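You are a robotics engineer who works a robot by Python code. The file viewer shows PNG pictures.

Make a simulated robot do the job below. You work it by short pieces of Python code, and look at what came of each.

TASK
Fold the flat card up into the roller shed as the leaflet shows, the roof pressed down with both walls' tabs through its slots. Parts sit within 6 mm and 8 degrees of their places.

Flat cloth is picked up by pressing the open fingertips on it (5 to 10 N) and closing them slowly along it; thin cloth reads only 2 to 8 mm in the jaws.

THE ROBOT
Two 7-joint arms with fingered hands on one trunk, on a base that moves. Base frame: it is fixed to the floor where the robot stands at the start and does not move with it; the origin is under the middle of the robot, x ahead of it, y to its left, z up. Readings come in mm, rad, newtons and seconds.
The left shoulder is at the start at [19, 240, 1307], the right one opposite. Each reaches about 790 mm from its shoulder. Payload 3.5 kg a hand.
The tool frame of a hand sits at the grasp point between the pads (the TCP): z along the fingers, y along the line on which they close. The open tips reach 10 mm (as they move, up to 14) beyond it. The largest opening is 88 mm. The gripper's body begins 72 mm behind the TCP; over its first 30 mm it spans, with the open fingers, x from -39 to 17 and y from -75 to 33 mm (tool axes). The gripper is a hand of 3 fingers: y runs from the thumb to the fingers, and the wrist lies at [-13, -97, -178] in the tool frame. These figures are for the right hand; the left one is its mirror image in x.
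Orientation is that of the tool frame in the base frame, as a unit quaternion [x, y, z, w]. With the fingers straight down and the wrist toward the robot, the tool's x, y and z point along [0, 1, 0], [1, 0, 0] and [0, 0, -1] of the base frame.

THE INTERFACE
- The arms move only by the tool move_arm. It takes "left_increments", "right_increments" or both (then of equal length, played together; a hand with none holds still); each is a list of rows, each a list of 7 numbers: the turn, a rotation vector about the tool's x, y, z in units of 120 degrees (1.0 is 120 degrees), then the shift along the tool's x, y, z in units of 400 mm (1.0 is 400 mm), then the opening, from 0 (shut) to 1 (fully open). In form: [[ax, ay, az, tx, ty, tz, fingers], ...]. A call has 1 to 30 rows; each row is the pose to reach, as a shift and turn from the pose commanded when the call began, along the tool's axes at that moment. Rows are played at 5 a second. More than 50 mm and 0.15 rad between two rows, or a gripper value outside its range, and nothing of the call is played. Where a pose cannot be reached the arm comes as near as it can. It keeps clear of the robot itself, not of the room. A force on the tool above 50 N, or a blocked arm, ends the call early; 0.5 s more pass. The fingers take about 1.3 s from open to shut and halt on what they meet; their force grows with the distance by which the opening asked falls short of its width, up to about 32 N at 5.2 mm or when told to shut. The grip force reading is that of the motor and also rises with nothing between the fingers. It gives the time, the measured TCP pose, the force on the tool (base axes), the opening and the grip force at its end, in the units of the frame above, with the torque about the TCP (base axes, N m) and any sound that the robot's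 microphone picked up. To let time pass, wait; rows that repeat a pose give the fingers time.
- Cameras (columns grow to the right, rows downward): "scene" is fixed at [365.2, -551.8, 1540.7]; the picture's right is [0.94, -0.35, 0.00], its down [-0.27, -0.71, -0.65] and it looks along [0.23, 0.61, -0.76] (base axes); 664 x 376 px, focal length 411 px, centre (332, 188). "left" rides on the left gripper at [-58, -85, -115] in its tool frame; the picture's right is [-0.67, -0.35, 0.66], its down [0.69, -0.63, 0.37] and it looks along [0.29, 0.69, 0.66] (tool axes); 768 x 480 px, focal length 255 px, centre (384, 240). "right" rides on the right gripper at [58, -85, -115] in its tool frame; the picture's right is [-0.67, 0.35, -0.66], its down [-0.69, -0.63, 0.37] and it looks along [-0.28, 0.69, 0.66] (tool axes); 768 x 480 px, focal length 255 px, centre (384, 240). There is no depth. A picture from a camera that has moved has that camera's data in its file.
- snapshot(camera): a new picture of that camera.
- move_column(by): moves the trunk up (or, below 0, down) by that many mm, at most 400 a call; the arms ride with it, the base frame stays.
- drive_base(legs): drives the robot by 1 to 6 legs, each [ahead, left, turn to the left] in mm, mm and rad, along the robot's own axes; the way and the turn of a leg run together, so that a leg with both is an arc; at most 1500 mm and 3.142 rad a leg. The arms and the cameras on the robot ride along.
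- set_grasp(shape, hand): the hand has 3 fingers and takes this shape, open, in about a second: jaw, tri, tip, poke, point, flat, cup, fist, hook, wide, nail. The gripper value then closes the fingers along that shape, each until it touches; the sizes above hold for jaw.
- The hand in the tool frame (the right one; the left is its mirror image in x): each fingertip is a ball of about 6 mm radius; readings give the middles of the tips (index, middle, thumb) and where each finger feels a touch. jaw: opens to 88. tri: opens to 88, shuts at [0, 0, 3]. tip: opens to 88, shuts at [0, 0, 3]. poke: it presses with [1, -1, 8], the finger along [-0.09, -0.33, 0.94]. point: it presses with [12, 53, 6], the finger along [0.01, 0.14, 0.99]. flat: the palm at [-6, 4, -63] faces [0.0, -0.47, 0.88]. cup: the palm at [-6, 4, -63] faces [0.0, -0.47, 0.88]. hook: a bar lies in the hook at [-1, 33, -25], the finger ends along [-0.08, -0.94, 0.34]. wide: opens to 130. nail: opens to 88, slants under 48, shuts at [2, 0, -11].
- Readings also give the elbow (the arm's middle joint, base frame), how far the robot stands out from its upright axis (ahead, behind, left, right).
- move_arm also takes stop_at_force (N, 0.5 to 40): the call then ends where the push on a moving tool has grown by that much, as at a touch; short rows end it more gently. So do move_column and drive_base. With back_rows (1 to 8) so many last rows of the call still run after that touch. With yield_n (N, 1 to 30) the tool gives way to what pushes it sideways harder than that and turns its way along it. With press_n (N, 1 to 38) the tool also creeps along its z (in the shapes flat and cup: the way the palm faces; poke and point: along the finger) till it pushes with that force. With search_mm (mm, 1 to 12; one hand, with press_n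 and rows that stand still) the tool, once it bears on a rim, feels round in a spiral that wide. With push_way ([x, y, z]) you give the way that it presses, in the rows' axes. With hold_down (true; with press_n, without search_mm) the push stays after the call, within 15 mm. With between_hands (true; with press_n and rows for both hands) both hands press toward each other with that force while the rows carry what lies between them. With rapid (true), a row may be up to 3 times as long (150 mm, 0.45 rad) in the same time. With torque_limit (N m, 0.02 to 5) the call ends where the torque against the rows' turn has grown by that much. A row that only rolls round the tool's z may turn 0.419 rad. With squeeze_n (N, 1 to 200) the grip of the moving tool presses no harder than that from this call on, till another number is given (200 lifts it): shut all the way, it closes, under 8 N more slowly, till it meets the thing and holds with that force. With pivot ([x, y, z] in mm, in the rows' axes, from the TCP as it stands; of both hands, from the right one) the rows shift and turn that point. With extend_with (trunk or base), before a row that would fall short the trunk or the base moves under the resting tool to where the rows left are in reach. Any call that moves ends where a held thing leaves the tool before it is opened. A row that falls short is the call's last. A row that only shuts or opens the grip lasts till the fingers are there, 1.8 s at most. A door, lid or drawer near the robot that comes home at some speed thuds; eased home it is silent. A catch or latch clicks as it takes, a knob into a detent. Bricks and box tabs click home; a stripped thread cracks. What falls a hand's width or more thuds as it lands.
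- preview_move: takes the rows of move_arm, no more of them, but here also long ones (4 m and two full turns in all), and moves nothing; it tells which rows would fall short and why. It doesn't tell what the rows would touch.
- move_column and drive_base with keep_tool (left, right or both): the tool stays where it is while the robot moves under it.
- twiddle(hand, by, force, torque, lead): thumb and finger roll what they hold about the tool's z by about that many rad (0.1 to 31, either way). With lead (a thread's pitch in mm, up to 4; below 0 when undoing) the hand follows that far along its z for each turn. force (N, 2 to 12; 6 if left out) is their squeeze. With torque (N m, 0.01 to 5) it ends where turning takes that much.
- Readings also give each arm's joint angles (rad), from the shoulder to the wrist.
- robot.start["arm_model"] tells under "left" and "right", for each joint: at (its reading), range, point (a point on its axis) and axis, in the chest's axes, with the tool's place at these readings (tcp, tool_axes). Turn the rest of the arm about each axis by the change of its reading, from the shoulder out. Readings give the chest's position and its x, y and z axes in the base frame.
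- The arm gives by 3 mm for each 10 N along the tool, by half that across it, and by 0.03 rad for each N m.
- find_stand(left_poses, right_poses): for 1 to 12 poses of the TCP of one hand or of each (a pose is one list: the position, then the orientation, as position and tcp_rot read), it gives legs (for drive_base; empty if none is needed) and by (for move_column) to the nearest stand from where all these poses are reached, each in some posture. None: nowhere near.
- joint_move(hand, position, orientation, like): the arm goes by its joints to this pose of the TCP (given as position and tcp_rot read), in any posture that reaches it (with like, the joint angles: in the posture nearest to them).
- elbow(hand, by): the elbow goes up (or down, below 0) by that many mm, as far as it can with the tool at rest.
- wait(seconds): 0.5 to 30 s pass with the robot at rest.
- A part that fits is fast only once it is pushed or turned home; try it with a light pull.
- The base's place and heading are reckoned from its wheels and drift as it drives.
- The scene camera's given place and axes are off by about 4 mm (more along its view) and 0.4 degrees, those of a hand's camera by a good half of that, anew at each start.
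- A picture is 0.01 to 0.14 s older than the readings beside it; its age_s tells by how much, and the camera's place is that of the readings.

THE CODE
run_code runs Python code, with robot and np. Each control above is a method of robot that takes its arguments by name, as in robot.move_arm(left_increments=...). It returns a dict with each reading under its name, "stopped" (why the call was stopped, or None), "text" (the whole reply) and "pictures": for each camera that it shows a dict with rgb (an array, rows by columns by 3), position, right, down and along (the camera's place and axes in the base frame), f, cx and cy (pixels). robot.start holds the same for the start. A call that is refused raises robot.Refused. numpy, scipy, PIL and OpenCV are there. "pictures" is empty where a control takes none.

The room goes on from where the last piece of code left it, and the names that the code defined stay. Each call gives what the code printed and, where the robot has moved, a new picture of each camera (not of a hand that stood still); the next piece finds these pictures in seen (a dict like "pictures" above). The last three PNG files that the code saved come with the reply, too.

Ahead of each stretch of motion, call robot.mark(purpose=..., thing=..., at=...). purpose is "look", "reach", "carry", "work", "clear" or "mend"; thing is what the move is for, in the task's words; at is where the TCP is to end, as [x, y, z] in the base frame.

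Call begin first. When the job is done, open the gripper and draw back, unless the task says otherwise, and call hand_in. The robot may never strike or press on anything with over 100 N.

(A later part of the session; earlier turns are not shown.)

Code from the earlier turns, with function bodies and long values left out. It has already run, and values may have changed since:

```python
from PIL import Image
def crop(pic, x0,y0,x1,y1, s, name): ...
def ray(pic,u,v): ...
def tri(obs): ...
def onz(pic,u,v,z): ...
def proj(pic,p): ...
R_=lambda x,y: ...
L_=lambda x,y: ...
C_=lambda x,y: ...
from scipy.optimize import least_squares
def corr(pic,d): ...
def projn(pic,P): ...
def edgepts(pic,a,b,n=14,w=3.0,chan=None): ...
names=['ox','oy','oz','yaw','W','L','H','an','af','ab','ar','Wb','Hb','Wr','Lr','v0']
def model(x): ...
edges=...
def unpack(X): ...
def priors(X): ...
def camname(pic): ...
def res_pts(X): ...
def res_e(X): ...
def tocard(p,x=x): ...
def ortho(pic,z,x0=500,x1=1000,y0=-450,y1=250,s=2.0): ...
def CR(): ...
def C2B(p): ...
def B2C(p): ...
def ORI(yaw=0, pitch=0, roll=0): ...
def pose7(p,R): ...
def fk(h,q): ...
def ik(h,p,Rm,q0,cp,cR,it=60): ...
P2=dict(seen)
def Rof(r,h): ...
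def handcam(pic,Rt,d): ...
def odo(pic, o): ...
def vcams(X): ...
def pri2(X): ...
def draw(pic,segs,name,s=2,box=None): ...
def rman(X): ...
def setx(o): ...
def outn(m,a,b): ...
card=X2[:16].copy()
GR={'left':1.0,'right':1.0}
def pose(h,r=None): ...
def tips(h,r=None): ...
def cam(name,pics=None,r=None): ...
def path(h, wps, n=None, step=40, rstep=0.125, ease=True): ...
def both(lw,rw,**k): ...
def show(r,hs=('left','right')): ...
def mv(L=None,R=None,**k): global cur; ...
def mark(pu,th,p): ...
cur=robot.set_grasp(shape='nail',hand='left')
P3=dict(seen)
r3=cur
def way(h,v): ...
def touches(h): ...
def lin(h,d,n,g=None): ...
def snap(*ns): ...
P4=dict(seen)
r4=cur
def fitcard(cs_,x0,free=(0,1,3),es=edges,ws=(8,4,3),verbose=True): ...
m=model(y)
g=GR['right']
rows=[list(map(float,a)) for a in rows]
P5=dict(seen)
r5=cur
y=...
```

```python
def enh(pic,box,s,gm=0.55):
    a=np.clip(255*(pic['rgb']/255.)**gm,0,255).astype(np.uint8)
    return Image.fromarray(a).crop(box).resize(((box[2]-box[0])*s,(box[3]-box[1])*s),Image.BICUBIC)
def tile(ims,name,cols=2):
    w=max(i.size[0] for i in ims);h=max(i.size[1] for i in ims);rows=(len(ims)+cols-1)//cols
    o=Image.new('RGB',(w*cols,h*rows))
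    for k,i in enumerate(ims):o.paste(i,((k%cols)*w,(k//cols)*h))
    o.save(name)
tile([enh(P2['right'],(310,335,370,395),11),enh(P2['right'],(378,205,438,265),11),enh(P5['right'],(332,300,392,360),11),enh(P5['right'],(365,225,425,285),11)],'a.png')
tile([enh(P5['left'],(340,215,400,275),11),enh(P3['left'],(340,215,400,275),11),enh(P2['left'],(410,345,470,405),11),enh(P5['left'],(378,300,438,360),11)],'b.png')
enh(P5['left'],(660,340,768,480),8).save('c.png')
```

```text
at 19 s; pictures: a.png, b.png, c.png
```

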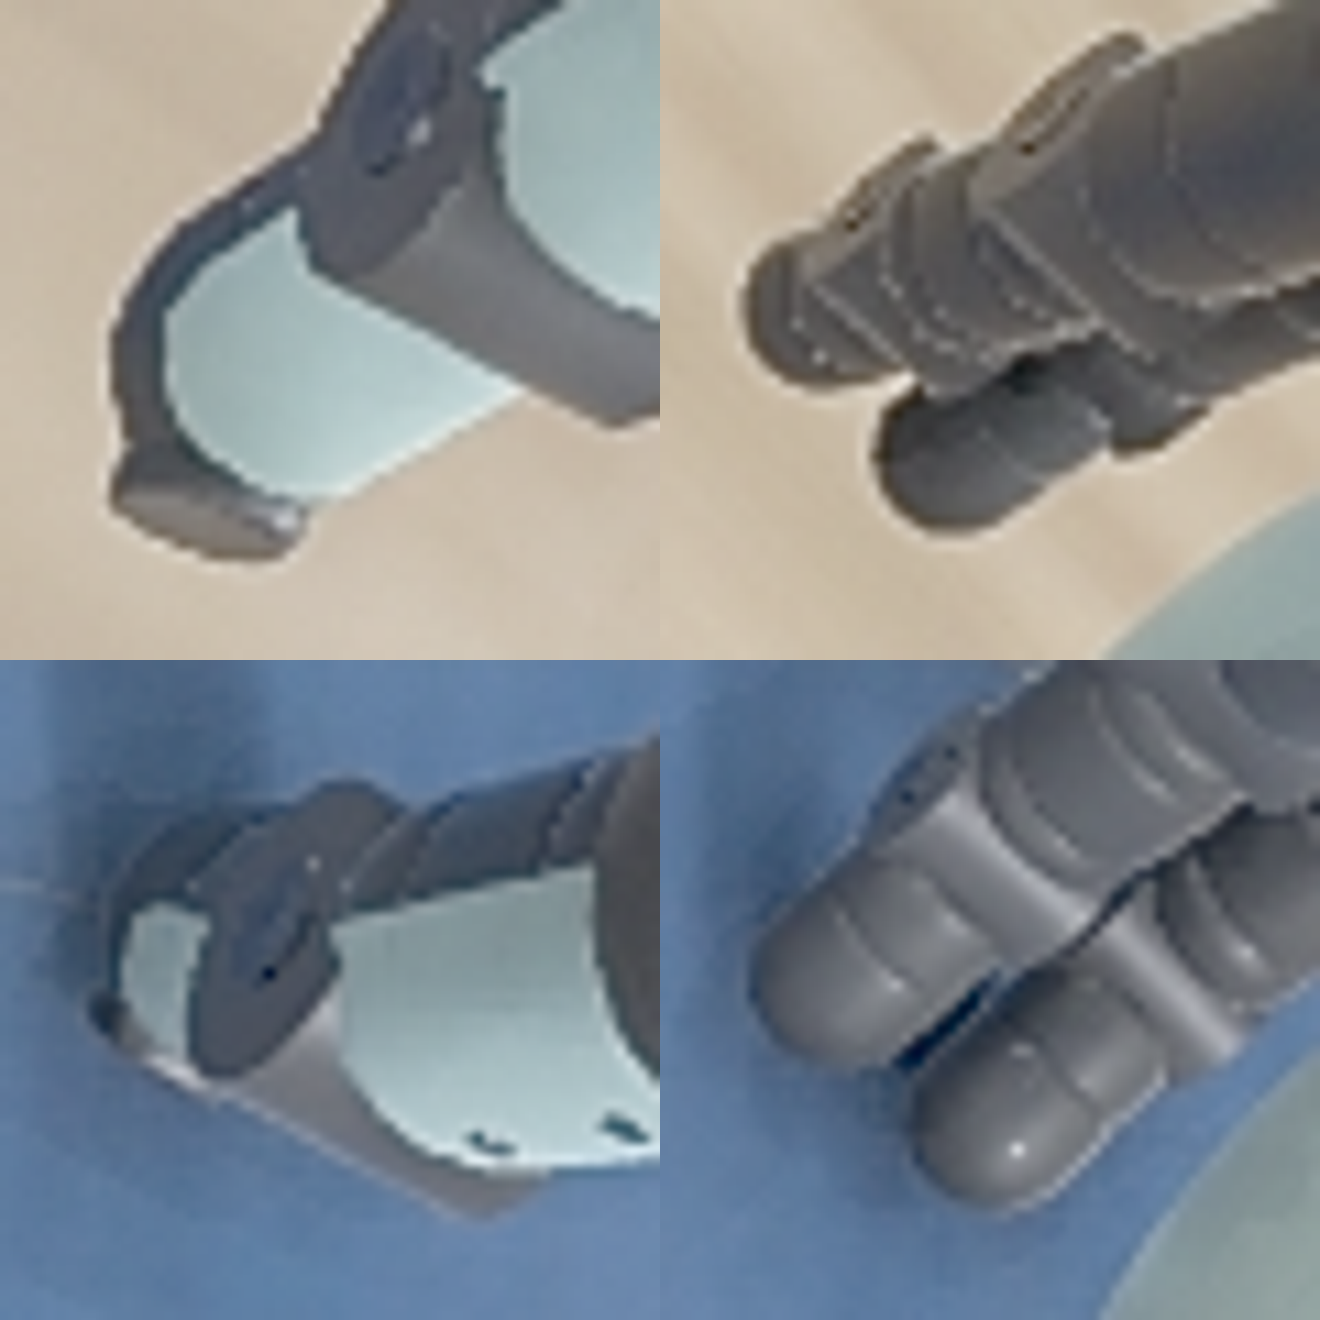

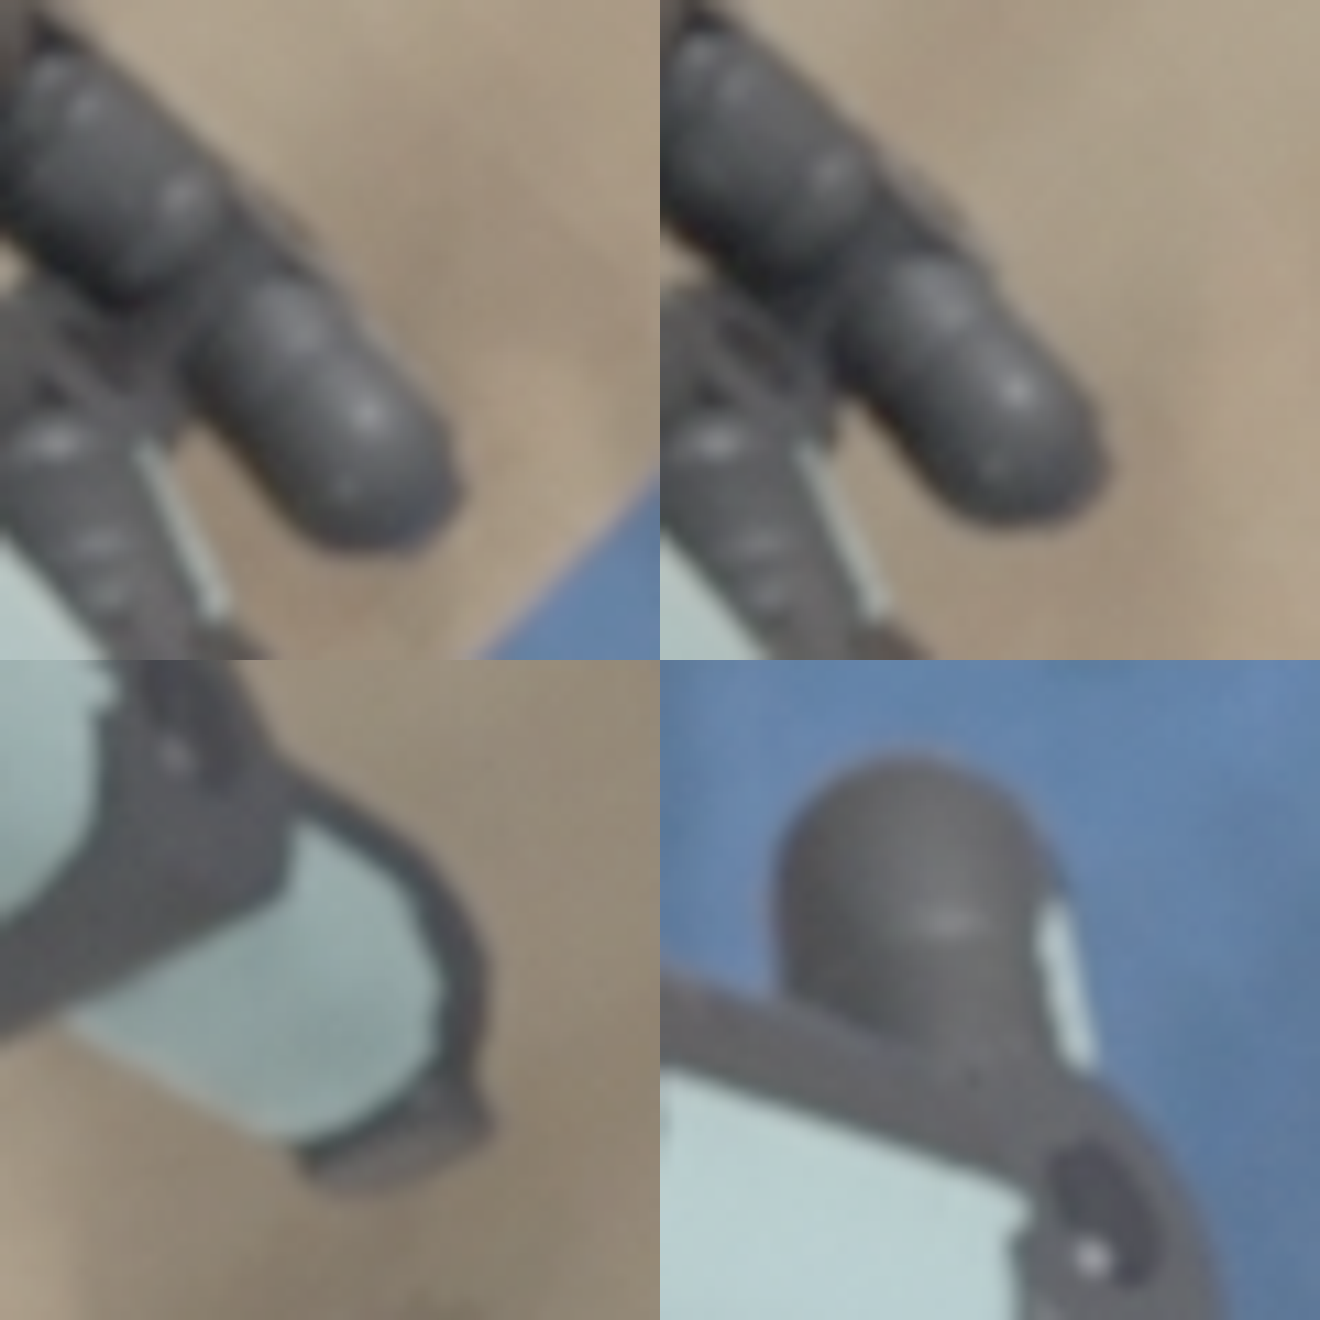

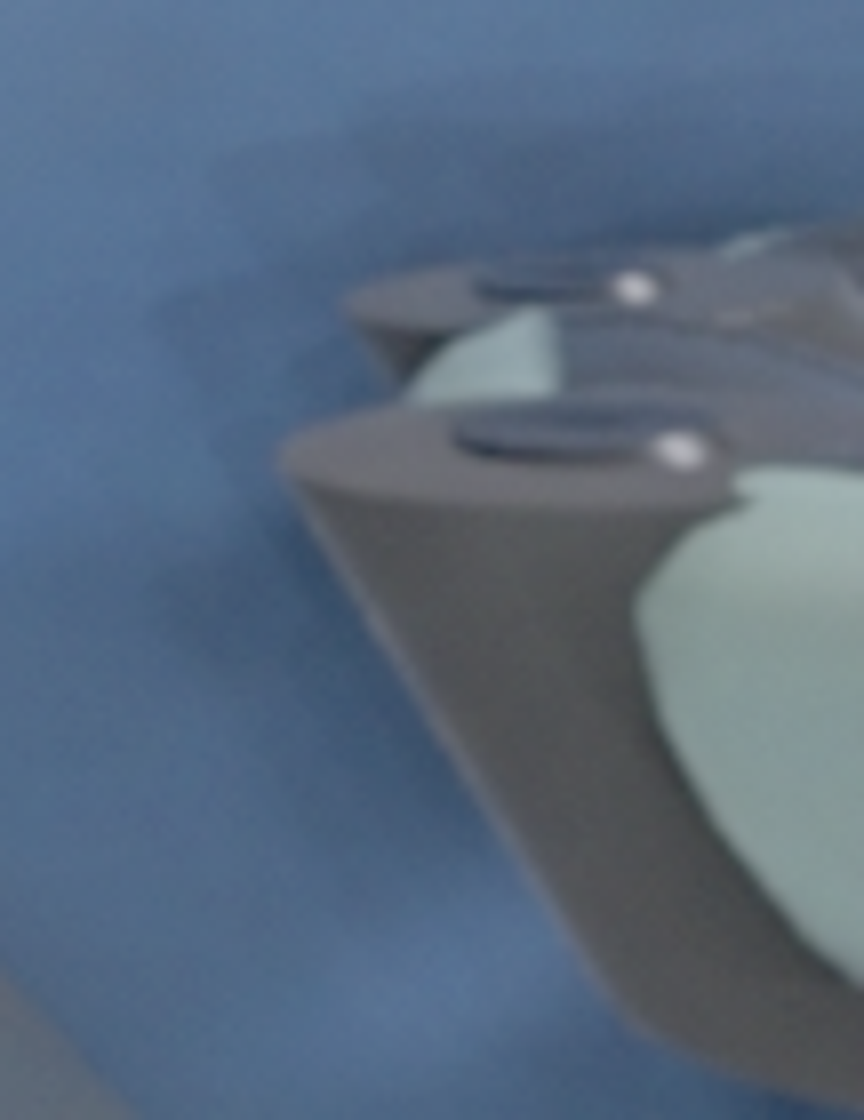

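```python
card[0],card[1],card[3]=707.0,-94.4,np.radians(9.15)
def attip(h,i,p,Rm,t=None):
    t=np.array(cur[h+'_fingertips'][i] if t is None else t,float); return np.array(p,float)-CR().T@Rm@t
mark('work','hold the card down',B2C(pose('right')[0]))
mv(R=[[0,0,0,0,0,0,GR['right']]]*4,press_n=22,hold_down=True)
Rl=ORI(-15,10); g=GR['left']
mark('mend','edge of the far side wall',attip('left',0,[146,36,4],Rl))
rows=path('left',[(attip('left',0,[153.5,37,10],Rl),Rl,g),(attip('left',0,[153,36,5.5],Rl),Rl,g)],step=10)
mv(L=rows+[rows[-1]]*4,press_n=2.5,push_way=way('left',[0,0,-1])); print(cur['left_fingertips'],touches('left'))
d=tips('left')[0][0]-143.0
rows=lin('left',[-d,0,0],6)
mv(L=rows+[rows[-1]]*2,press_n=2.5,push_way=way('left',[0,0,-1]),stop_at_force=9); print(d,cur['left_fingertips'],touches('left'))
P6=snap('left'); y=fitcard([cam('left',P6)],card,free=(0,1,3,8))
enh(P6['left'],(330,200,450,310),10).save('a.png')
```

```text
t 20.5 stopped: None {}
right tcp [  0.24 -61.42   9.5 ] F [ 0.35  2.78 22.1 ] w 41.8 gf 0.2 tips [[5.9, -34.3, 6.2], [17.8, -41.0, 7.0], [-10.1, -88.0, 6.3]] {'right_touch': [[8.2, 28.1, 9.8], [-6.8, 25.8, 10.2], [2.9, -31.6, 10.1]]}
  | left_mean force: [-0.21, 0.15, 0.07]
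  | right_mean force: [-0.03, 1.86, 20.68]
  | right_still pressing with: 22
  | right_touch: [[8.2, 28.1, 9.8], [-6.8, 25.8, 10.2], [2.9, -31.6, 10.1]]
  | right joints allow a turn about the tool's z of: [1.047, -1.745]
t 22.6 stopped: None {}
left tcp [129.46  42.86  -2.5 ] F [ 0.39 -0.06  6.  ] w 36.1 gf 0.0 tips [[153.1, 36.0, 4.3], [134.1, 48.0, 36.3], [107.5, 49.0, 13.6]] {'left_touch': [[-4.0, 21.1, -3.6], None, None]}
  | left_mean force: [0.5, 0.49, 4.25]
  | left_touch: [[-4.0, 21.1, -3.6], -, -]
  | right_mean force: [0.35, 1.16, 22.63]
  | right_still pressing with: 22
  | right_touch: [[8.2, 28.3, 10.4], [-7.0, 25.3, 10.1], [3.0, -29.9, 9.8]]
  | left joints allow a turn about the tool's z of: [1.396, -1.396]
[[-0.5, 23.1, -10.8], [6.2, -3.4, -38.8], [0.3, -25.2, -12.0]] [[149.1, 33.5, -2.5], None, None]
t 24.8 stopped: None {}
left tcp [121.19  43.08  -1.5 ] F [7.59 1.21 0.8 ] w 39.8 gf 0.1 tips [[147.0, 36.0, 3.6], [125.8, 48.0, 37.3], [99.2, 49.1, 14.6]] {'left_touch': [[-2.9, 24.6, -3.0], None, None]}
  | left_mean force: [6.01, 1.48, 2.24]
  | left_touch: [[-2.9, 24.6, -3.0], -, -]
  | right_mean force: [-1.33, -0.25, 20.13]
  | right_still pressing with: 22
  | right_touch: [[8.8, 27.1, 9.8], [-7.1, 23.1, 10.6], [4.4, -30.7, 8.2]]
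  | left joints allow a turn about the tool's z of: [1.396, -1.396]
10.087112890893167 [[-0.2, 25.5, -9.6], [6.2, -3.4, -38.8], [0.3, -25.2, -12.0]] [[144.4, 34.0, -2.7], None, None]
{'ox': 705.47, 'oy': -94.99, 'yaw': 9.7, 'af': 0.22} n 86 med 0.14
at 25 s; pictures: scene, left, a.png
```

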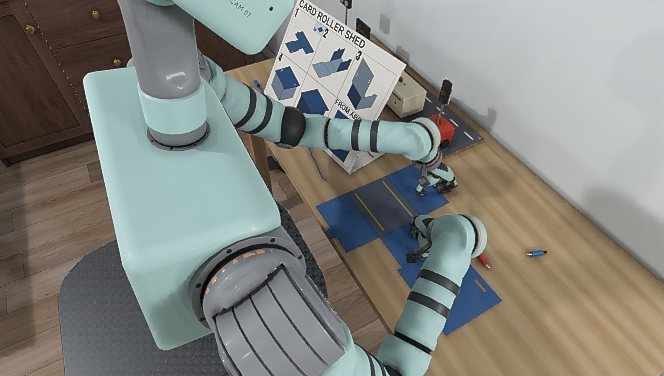

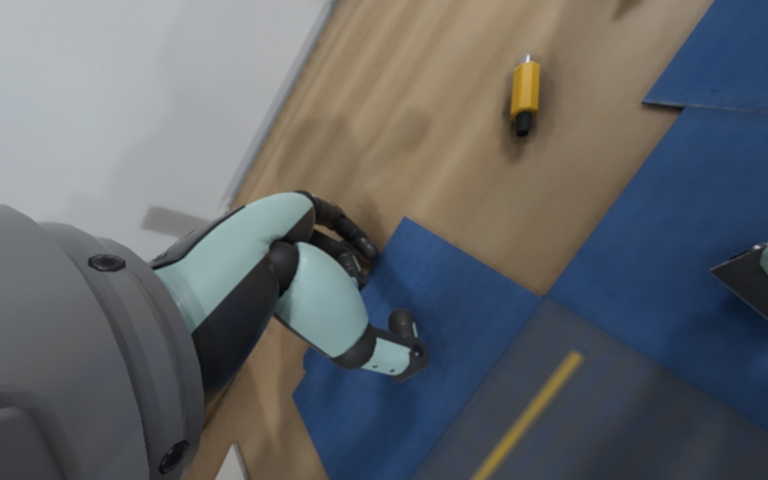

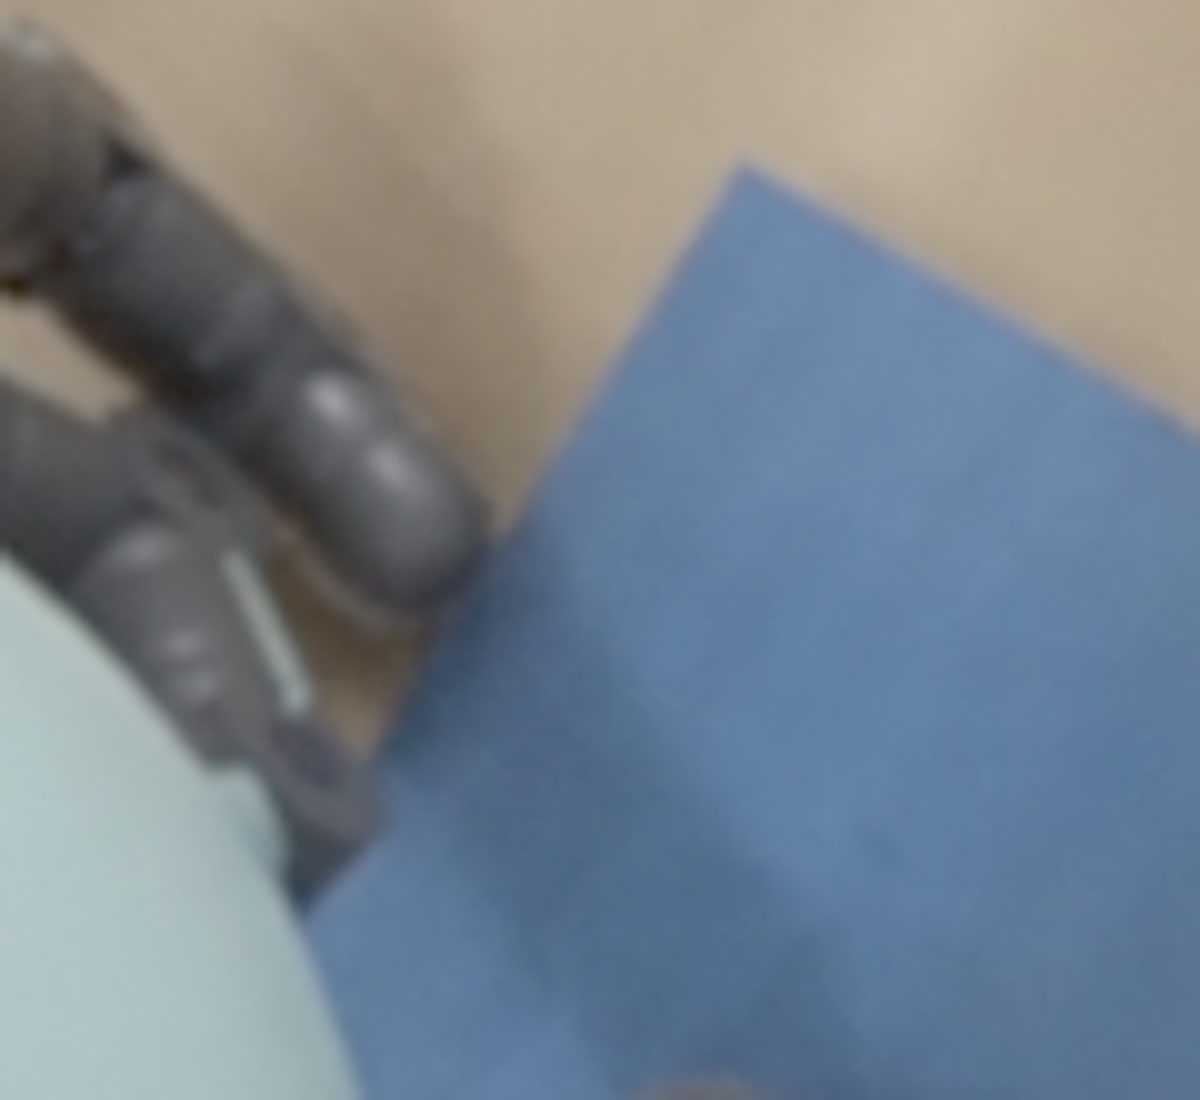

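```python
def rel(h,ds,g=None):
    g=GR[h] if g is None else g
    return [[0.,0.,0.]+list(map(float,np.array(way(h,d))/400))+[g] for d in ds]
def arc(z,R=84.6): return -(R-np.sqrt(R*R-z*z))
mark('work','lift the far side wall',B2C(pose('left')[0])+[-0.5,0,7])
mv(L=rel('left',[[arc(z)-0.08*z,0,z] for z in (1,2.5,4.5,7)])); print(cur['left_fingertips'],touches('left'))
P7=snap('left'); y=fitcard([cam('left',P7)],y,free=(0,1,3,8),ws=(12,8,4,3))
enh(P7['left'],(330,200,450,310),10).save('a.png')
```

```text
t 26.1 stopped: None {}
left tcp [119.26  44.91   5.7 ] F [10.08  3.44  0.5 ] w 37.7 gf 0.0 tips [[144.7, 37.1, 11.7], [123.8, 49.8, 44.6], [97.2, 50.8, 21.8]] {'left_touch': [[-3.2, 23.2, -4.1], None, None]}
  | left_touch: [[-3.2, 23.2, -4.1], -, -]
  | right_still pressing with: 22
  | right_touch: [[8.7, 26.8, 9.7], [-7.0, 24.4, 9.5], [3.3, -31.2, 10.0]]
  | left joints allow a turn about the tool's z of: [1.396, -1.571]
[[-1.1, 25.2, -10.4], [6.2, -3.4, -38.8], [0.3, -25.2, -12.0]] [[141.2, 35.9, 5.8], None, None]
{'ox': 703.96, 'oy': -94.4, 'yaw': 10.55, 'af': 5.72} n 89 med 0.18
at 26 s; pictures: scene, left, a.png
```

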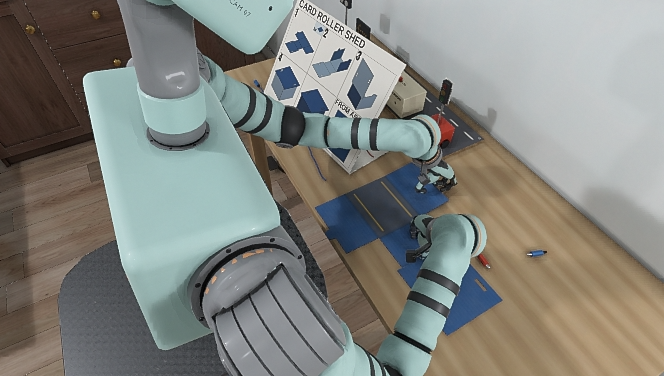

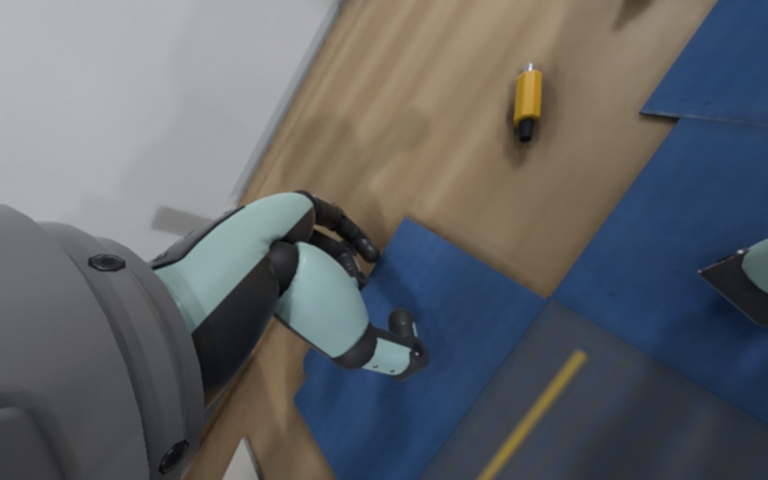

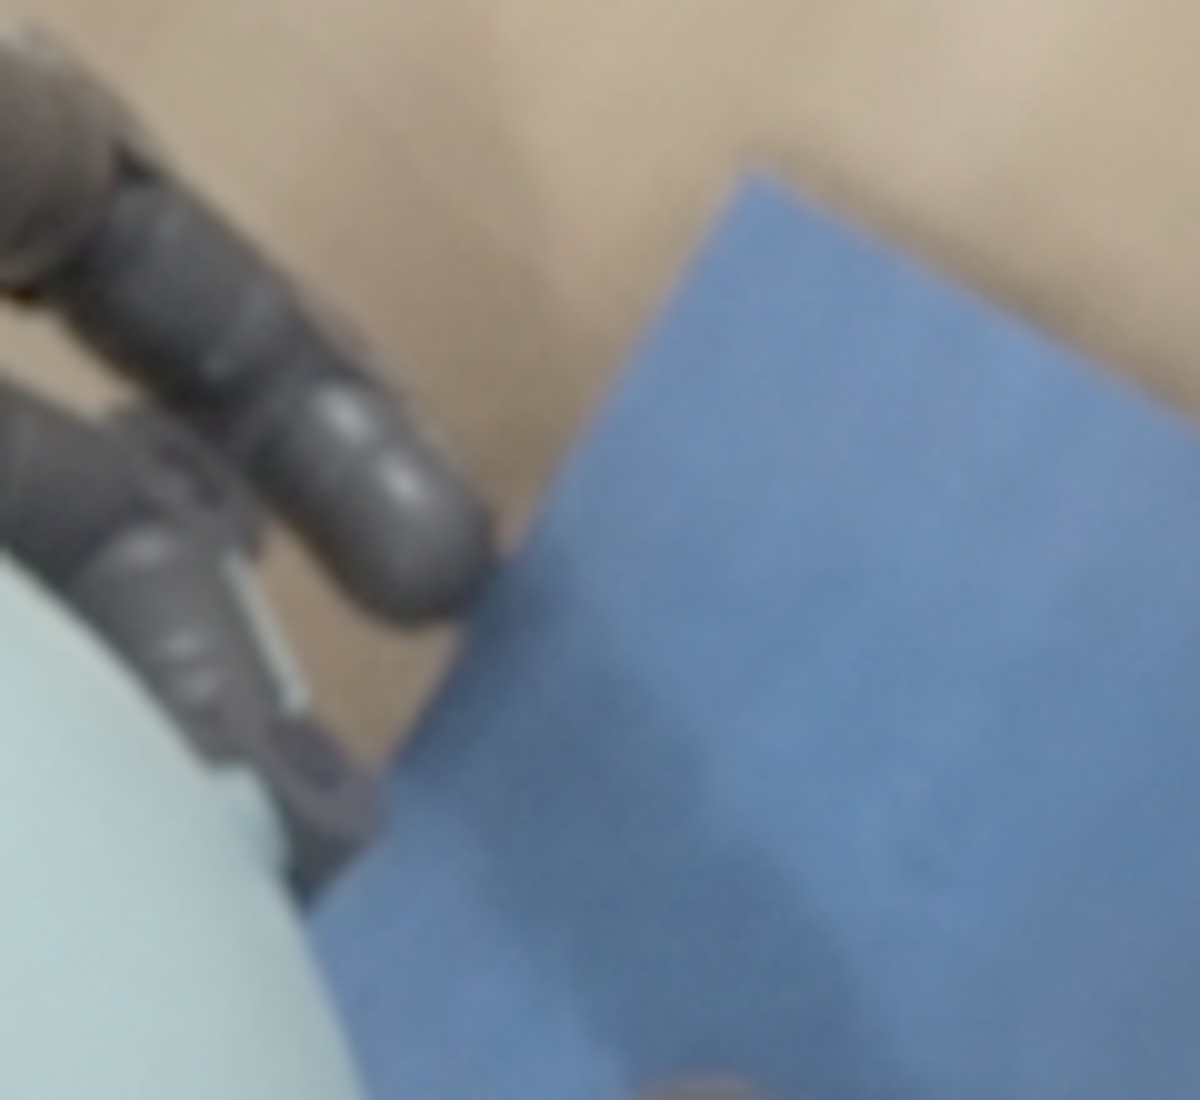

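```python
card[0],card[1],card[3]=y[0],y[1],y[3]
def pol(R,a,sg=1): a=np.radians(a); return np.array([sg*R*np.cos(a),0,R*np.sin(a)])
th=[9,14,20,27,34,40]; Rs=[80.6,81.1,81.4,81.6,81.6,81.6]
ds=[pol(R,a)-pol(80.1,5.7) for R,a in zip(Rs,th)]
mark('work','fold the far side wall up',B2C(pose('left')[0])+ds[-1])
mv(L=rel('left',ds)); print(cur['left_fingertips'],touches('left'))
P8=snap('left'); y[8]=np.radians(40); y=fitcard([cam('left',P8)],y,free=(0,1,3,8),ws=(14,8,4,3))
m=model(y); draw(cam('left',P8),[(m[a],m[b]) for a,b in edges],'a.png',s=3,box=(280,150,768,480))
```

```text
t 27.8 stopped: None {}
left tcp [107.13  40.88  53.3 ] F [8.38 2.41 6.4 ] w 34.8 gf 0.0 tips [[128.4, 34.0, 62.1], [111.7, 45.9, 92.2], [85.2, 47.4, 69.3]] {'left_touch': [[-3.5, 17.5, -6.2], None, None]}
  | left_touch: [[-3.5, 17.5, -6.2], -, -]
  | right_still pressing with: 22
  | right_touch: [[8.6, 27.7, 10.2], [-5.9, 26.0, 10.0], [2.9, -29.7, 9.8]]
  | left joints allow a turn about the tool's z of: [1.745, -1.222]
[[-0.7, 20.6, -12.3], [6.2, -3.4, -38.8], [0.3, -25.2, -12.0]] [[123.7, 32.5, 56.5], None, None]
{'ox': 702.67, 'oy': -97.09, 'yaw': 10.67, 'af': 42.48} n 119 med 0.17
at 28 s; pictures: scene, left, a.png
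```

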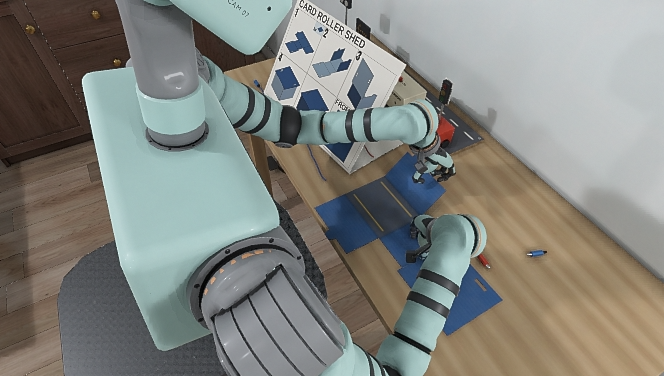

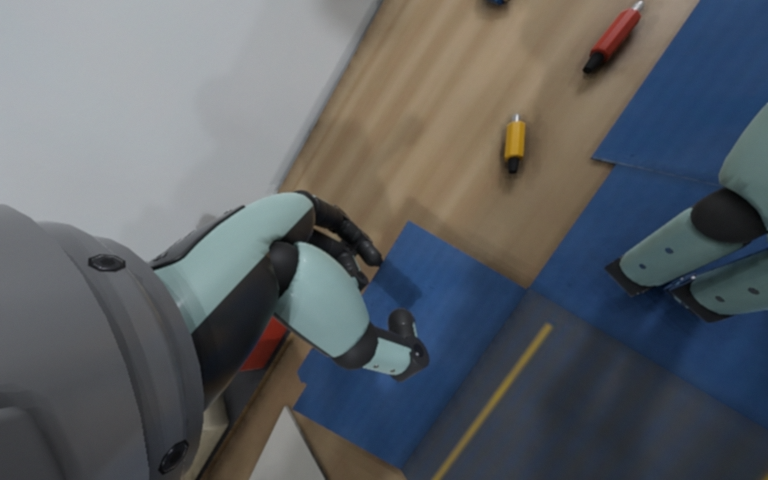

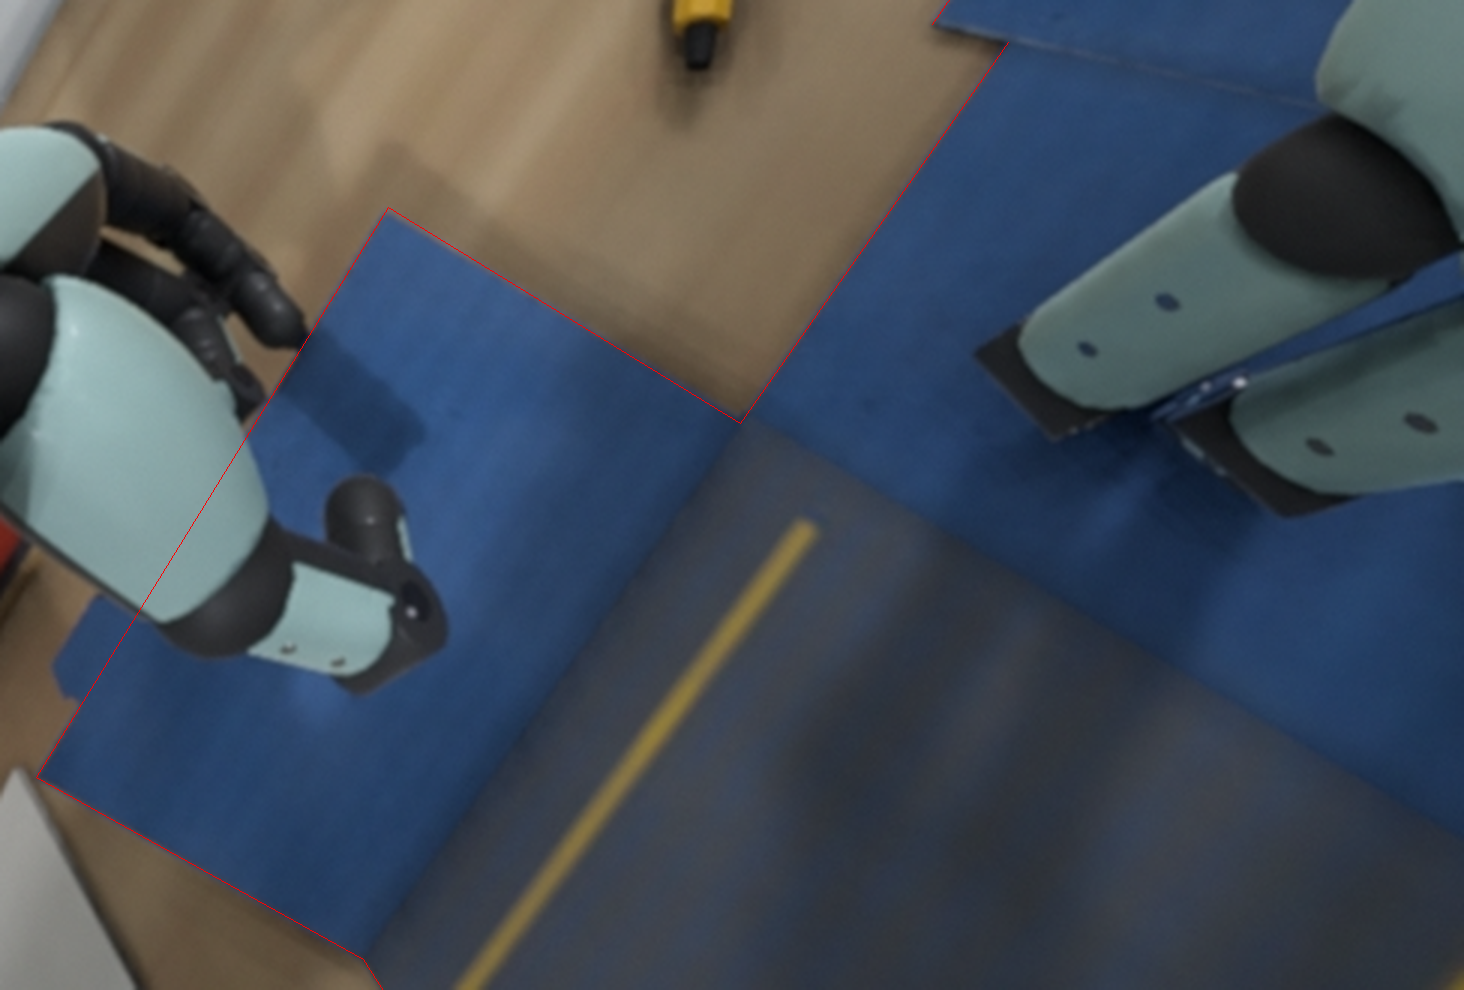

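```python
def sweep(h,a0,R0,th,Rs,sg=1): return [pol(R,a,sg)-pol(R0,a0,sg) for R,a in zip(Rs,th)]
ds=sweep('left',40,81.6,[45,52,60,68,75],[82.3,83,83.4,83.6,83.6])
mark('work','fold the far side wall up',B2C(pose('left')[0])+ds[-1])
mv(L=rel('left',ds)); print(cur['left_fingertips'],touches('left'))
P9=snap('left'); y[8]=np.radians(77); y=fitcard([cam('left',P9)],y,free=(0,1,3,8),ws=(14,8,4,3))
m=model(y); draw(cam('left',P9),[(m[a],m[b]) for a,b in edges],'a.png',s=3,box=(280,150,768,480))
```

```text
t 29.3 stopped: None {}
left tcp [63.95 38.95 79.6 ] F [1.48 0.84 4.9 ] w 35.6 gf 0.1 tips [[85.7, 31.8, 87.9], [68.6, 43.9, 118.5], [42.1, 45.6, 95.6]] {'left_touch': [[-3.4, 20.3, -5.4], None, None]}
  | left_touch: [[-3.4, 20.3, -5.4], -, -]
  | right_still pressing with: 22
  | right_touch: [[8.9, 28.7, 10.7], [-8.4, 25.7, 10.1], [3.7, -29.4, 8.9]]
  | left joints allow a turn about the tool's z of: [2.618, -1.047]
[[-0.7, 21.2, -12.0], [6.2, -3.4, -38.8], [0.3, -25.2, -12.0]] [[83.1, 29.8, 81.6], None, None]
{'ox': 702.79, 'oy': -95.14, 'yaw': 10.61, 'af': 74.85} n 158 med 0.09
at 29 s; pictures: scene, left, a.png
```

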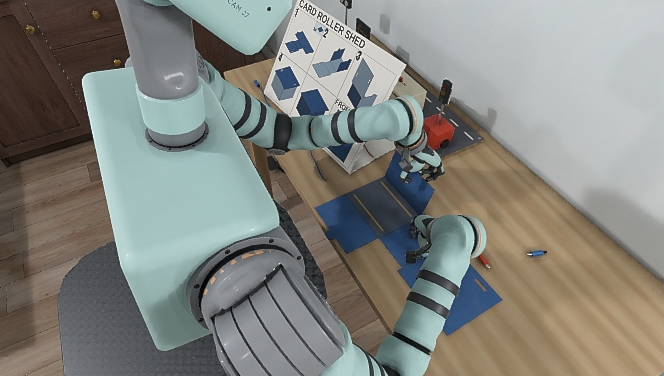

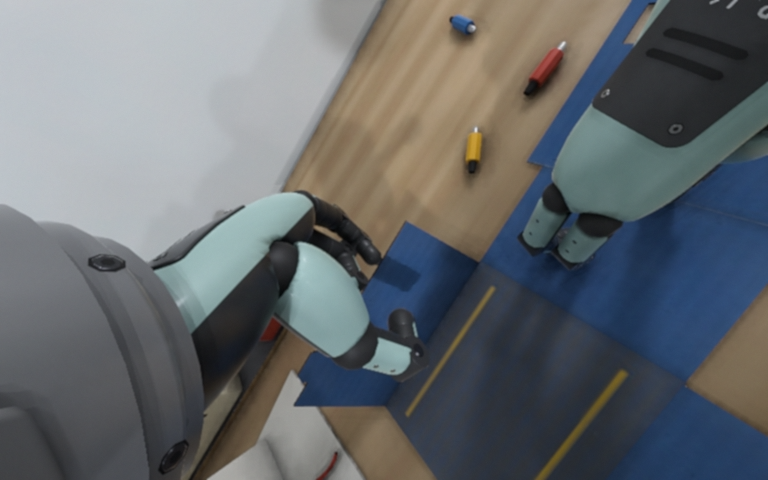

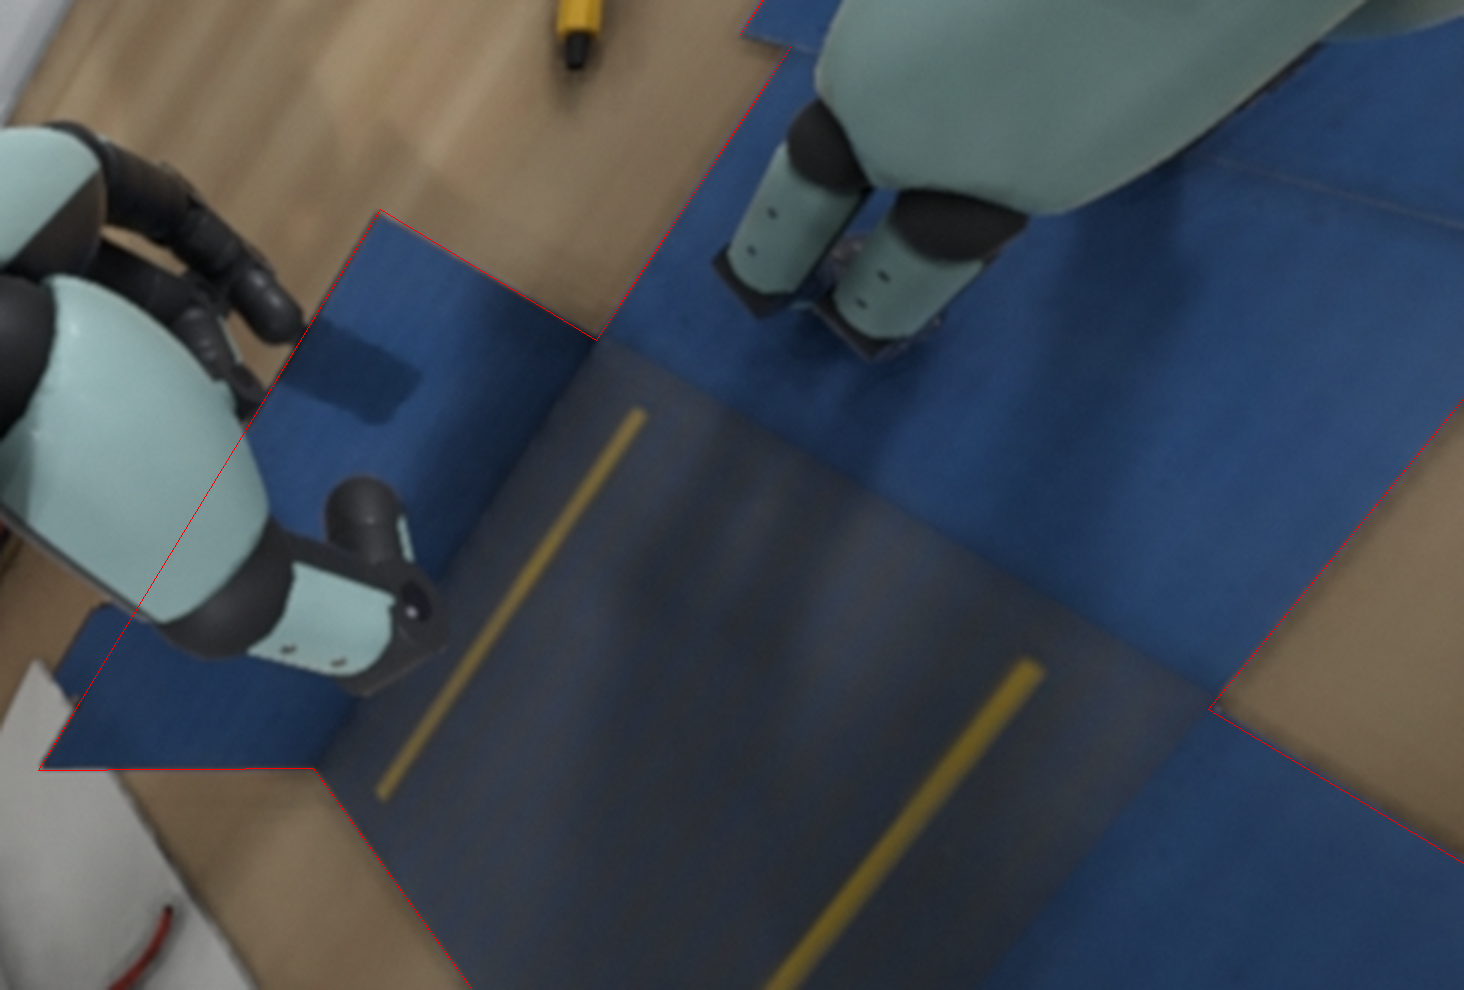

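```python
card[0],card[1],card[3]=y[0],y[1],y[3]
ds=sweep('left',75,83.6,[81,89,97,104,108],[83.6,83.4,83.2,83.0,83.0])
mark('work','fold the far side wall up',B2C(pose('left')[0])+ds[-1])
mv(L=rel('left',ds)); print(cur['left_fingertips'],touches('left'))
P10=snap('left'); y[8]=np.radians(108); y=fitcard([cam('left',P10)],y,free=(0,1,3,8),ws=(14,8,4,3))
m=model(y); draw(cam('left',P10),[(m[a],m[b]) for a,b in edges],'a.png',s=3,box=(280,150,768,480))
mark('clear','far side wall',B2C(pose('left')[0])+[3,0,14])
mv(L=rel('left',[[0,0,3],[1,0,8],[3,0,14]]))
```

```text
t 30.9 stopped: None {}
left tcp [18.12 40.19 78.2 ] F [-1.63  0.51  6.7 ] w 35.8 gf 0.2 tips [[39.9, 33.0, 86.5], [22.8, 45.1, 117.1], [-3.7, 46.9, 94.2]] {'left_touch': [[-4.4, 21.9, -5.0], None, None]}
  | left_touch: [[-4.4, 21.9, -5.0], -, -]
  | right_still pressing with: 22
  | right_touch: [[8.2, 28.0, 9.5], [-7.4, 25.0, 10.0], [3.0, -29.6, 10.2]]
  | left joints allow a turn about the tool's z of: [2.793, -0.698]
[[-0.7, 21.2, -12.0], [6.2, -3.4, -38.8], [0.3, -25.2, -12.0]] [[38.4, 29.6, 79.5], None, None]
{'ox': 702.7, 'oy': -94.87, 'yaw': 10.61, 'af': 108.2} n 132 med 0.2
t 32.8 stopped: None {}
left tcp [22.01 39.76 89.9 ] F [0.31 0.55 0.9 ] w 37.1 gf 0.0 tips [[45.1, 32.0, 95.7], [26.9, 44.6, 128.7], [0.2, 46.4, 106.0]] {}
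  | right_still pressing with: 22
  | right_touch: [[7.6, 26.7, 9.7], [-8.3, 24.4, 9.6], [3.2, -29.3, 10.0]]
  | left joints allow a turn about the tool's z of: [2.618, -0.698]
at 33 s; pictures: scene, left, a.png
```

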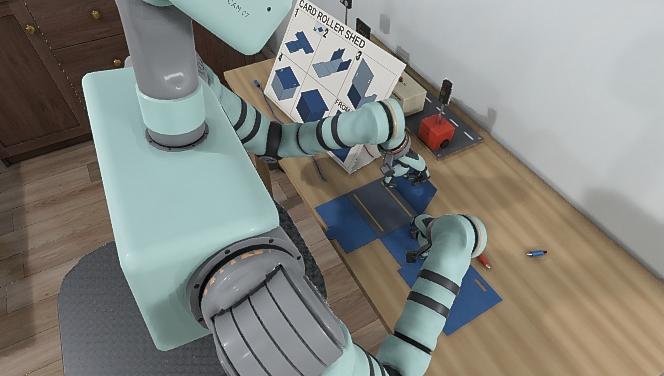

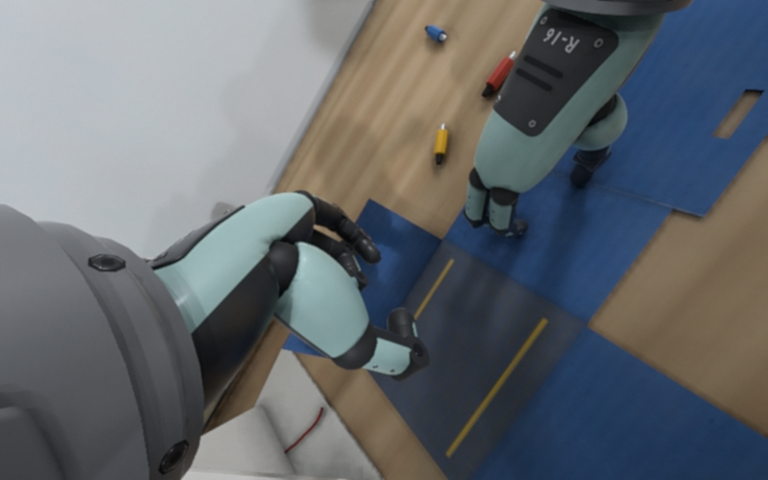

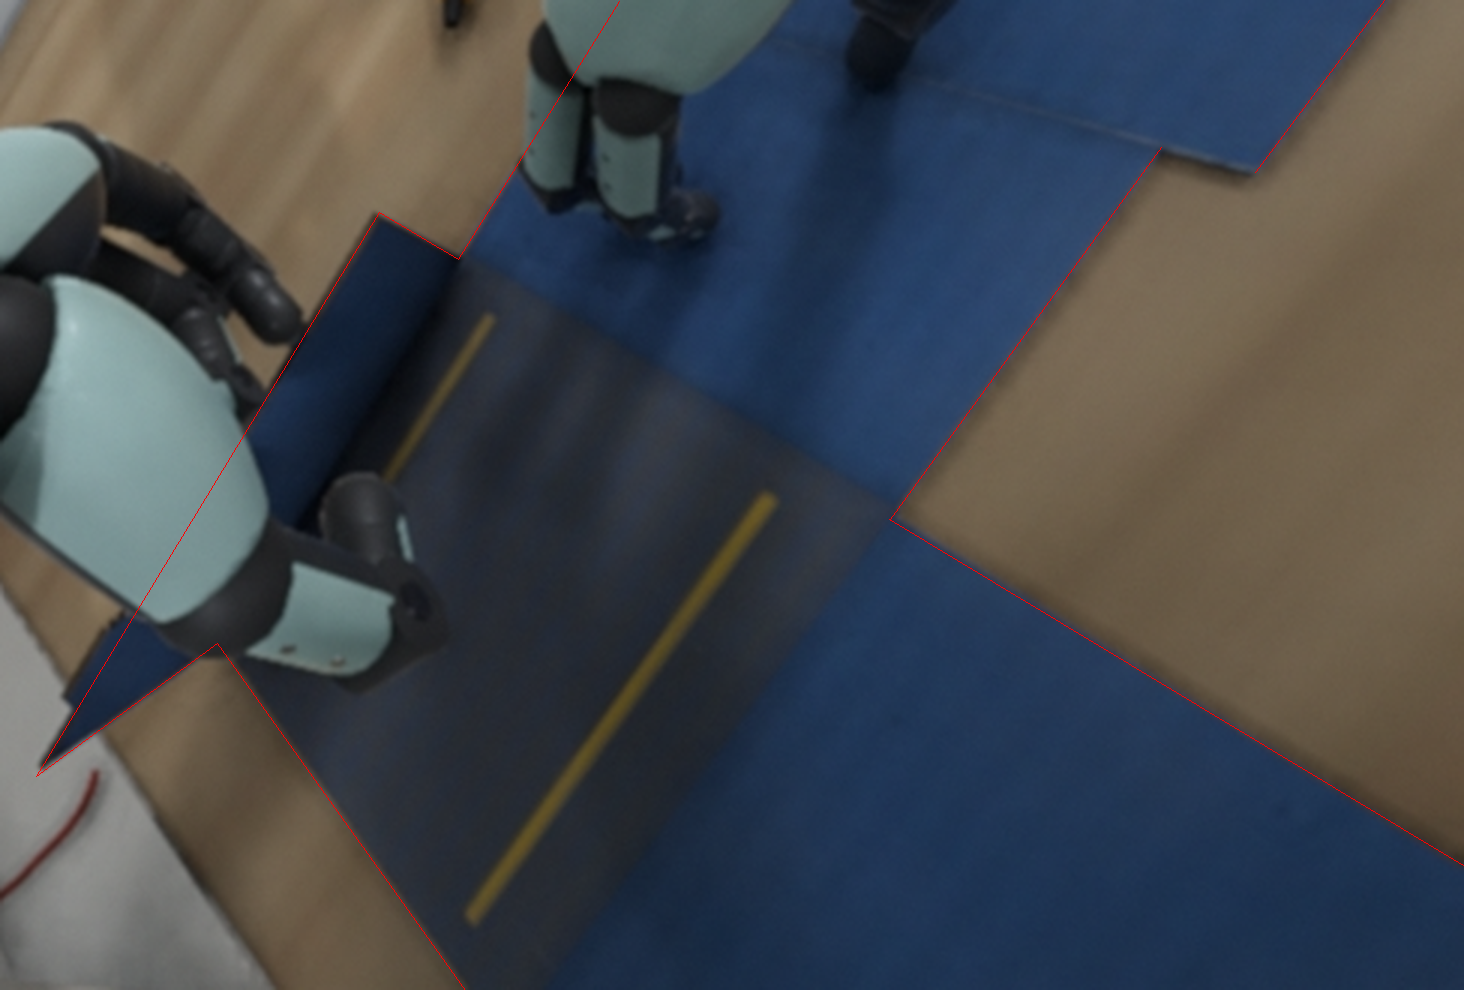

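```python
P11=dict(seen); P11.update(snap('right')); r11=cur
for p in [(369,198),(283,349)]:
    o,d=ray(cam('left',P11),*p); o=B2C(o); d=CR().T@d
    t=np.linspace(0,400,4000); Q=o+t[:,None]*d; rr=np.hypot(Q[:,0]-59.7,Q[:,2]); i=np.where(np.diff(np.sign(rr-84.6)))[0][0]; print(Q[i],np.degrees(np.arctan2(Q[i,2],Q[i,0]-59.7)))
a0=np.arctan2(Q[i,2],Q[i,0]-59.7)
for n,f in (('left','a'),('right','b'),('scene','c')):
    y[8]=a0; y_=fitcard([cam(n,P11)],y,free=(0,1,3,8),ws=(8,4,3)); m=model(y_)
    draw(cam(n,P11),[(m[a],m[b]) for a,b in edges],f+'.png',s={'left':3,'right':3,'scene':6}[n],box={'left':(250,150,768,480),'right':(130,0,560,330),'scene':(310,130,510,340)}[n])
```

```text
[95.15  0.98 76.83] 65.23318544015834
[ 91.32 146.32  78.49] 68.05997159159821
{'ox': 704.38, 'oy': -94.46, 'yaw': 10.55, 'af': 69.17} n 146 med 0.22
{'ox': 704.63, 'oy': -93.37, 'yaw': 10.53, 'af': 69.11} n 182 med 0.2
{'ox': 703.75, 'oy': -95.29, 'yaw': 10.58, 'af': 69.56} n 231 med 0.08
at 33 s; pictures: a.png, b.png, c.png
```

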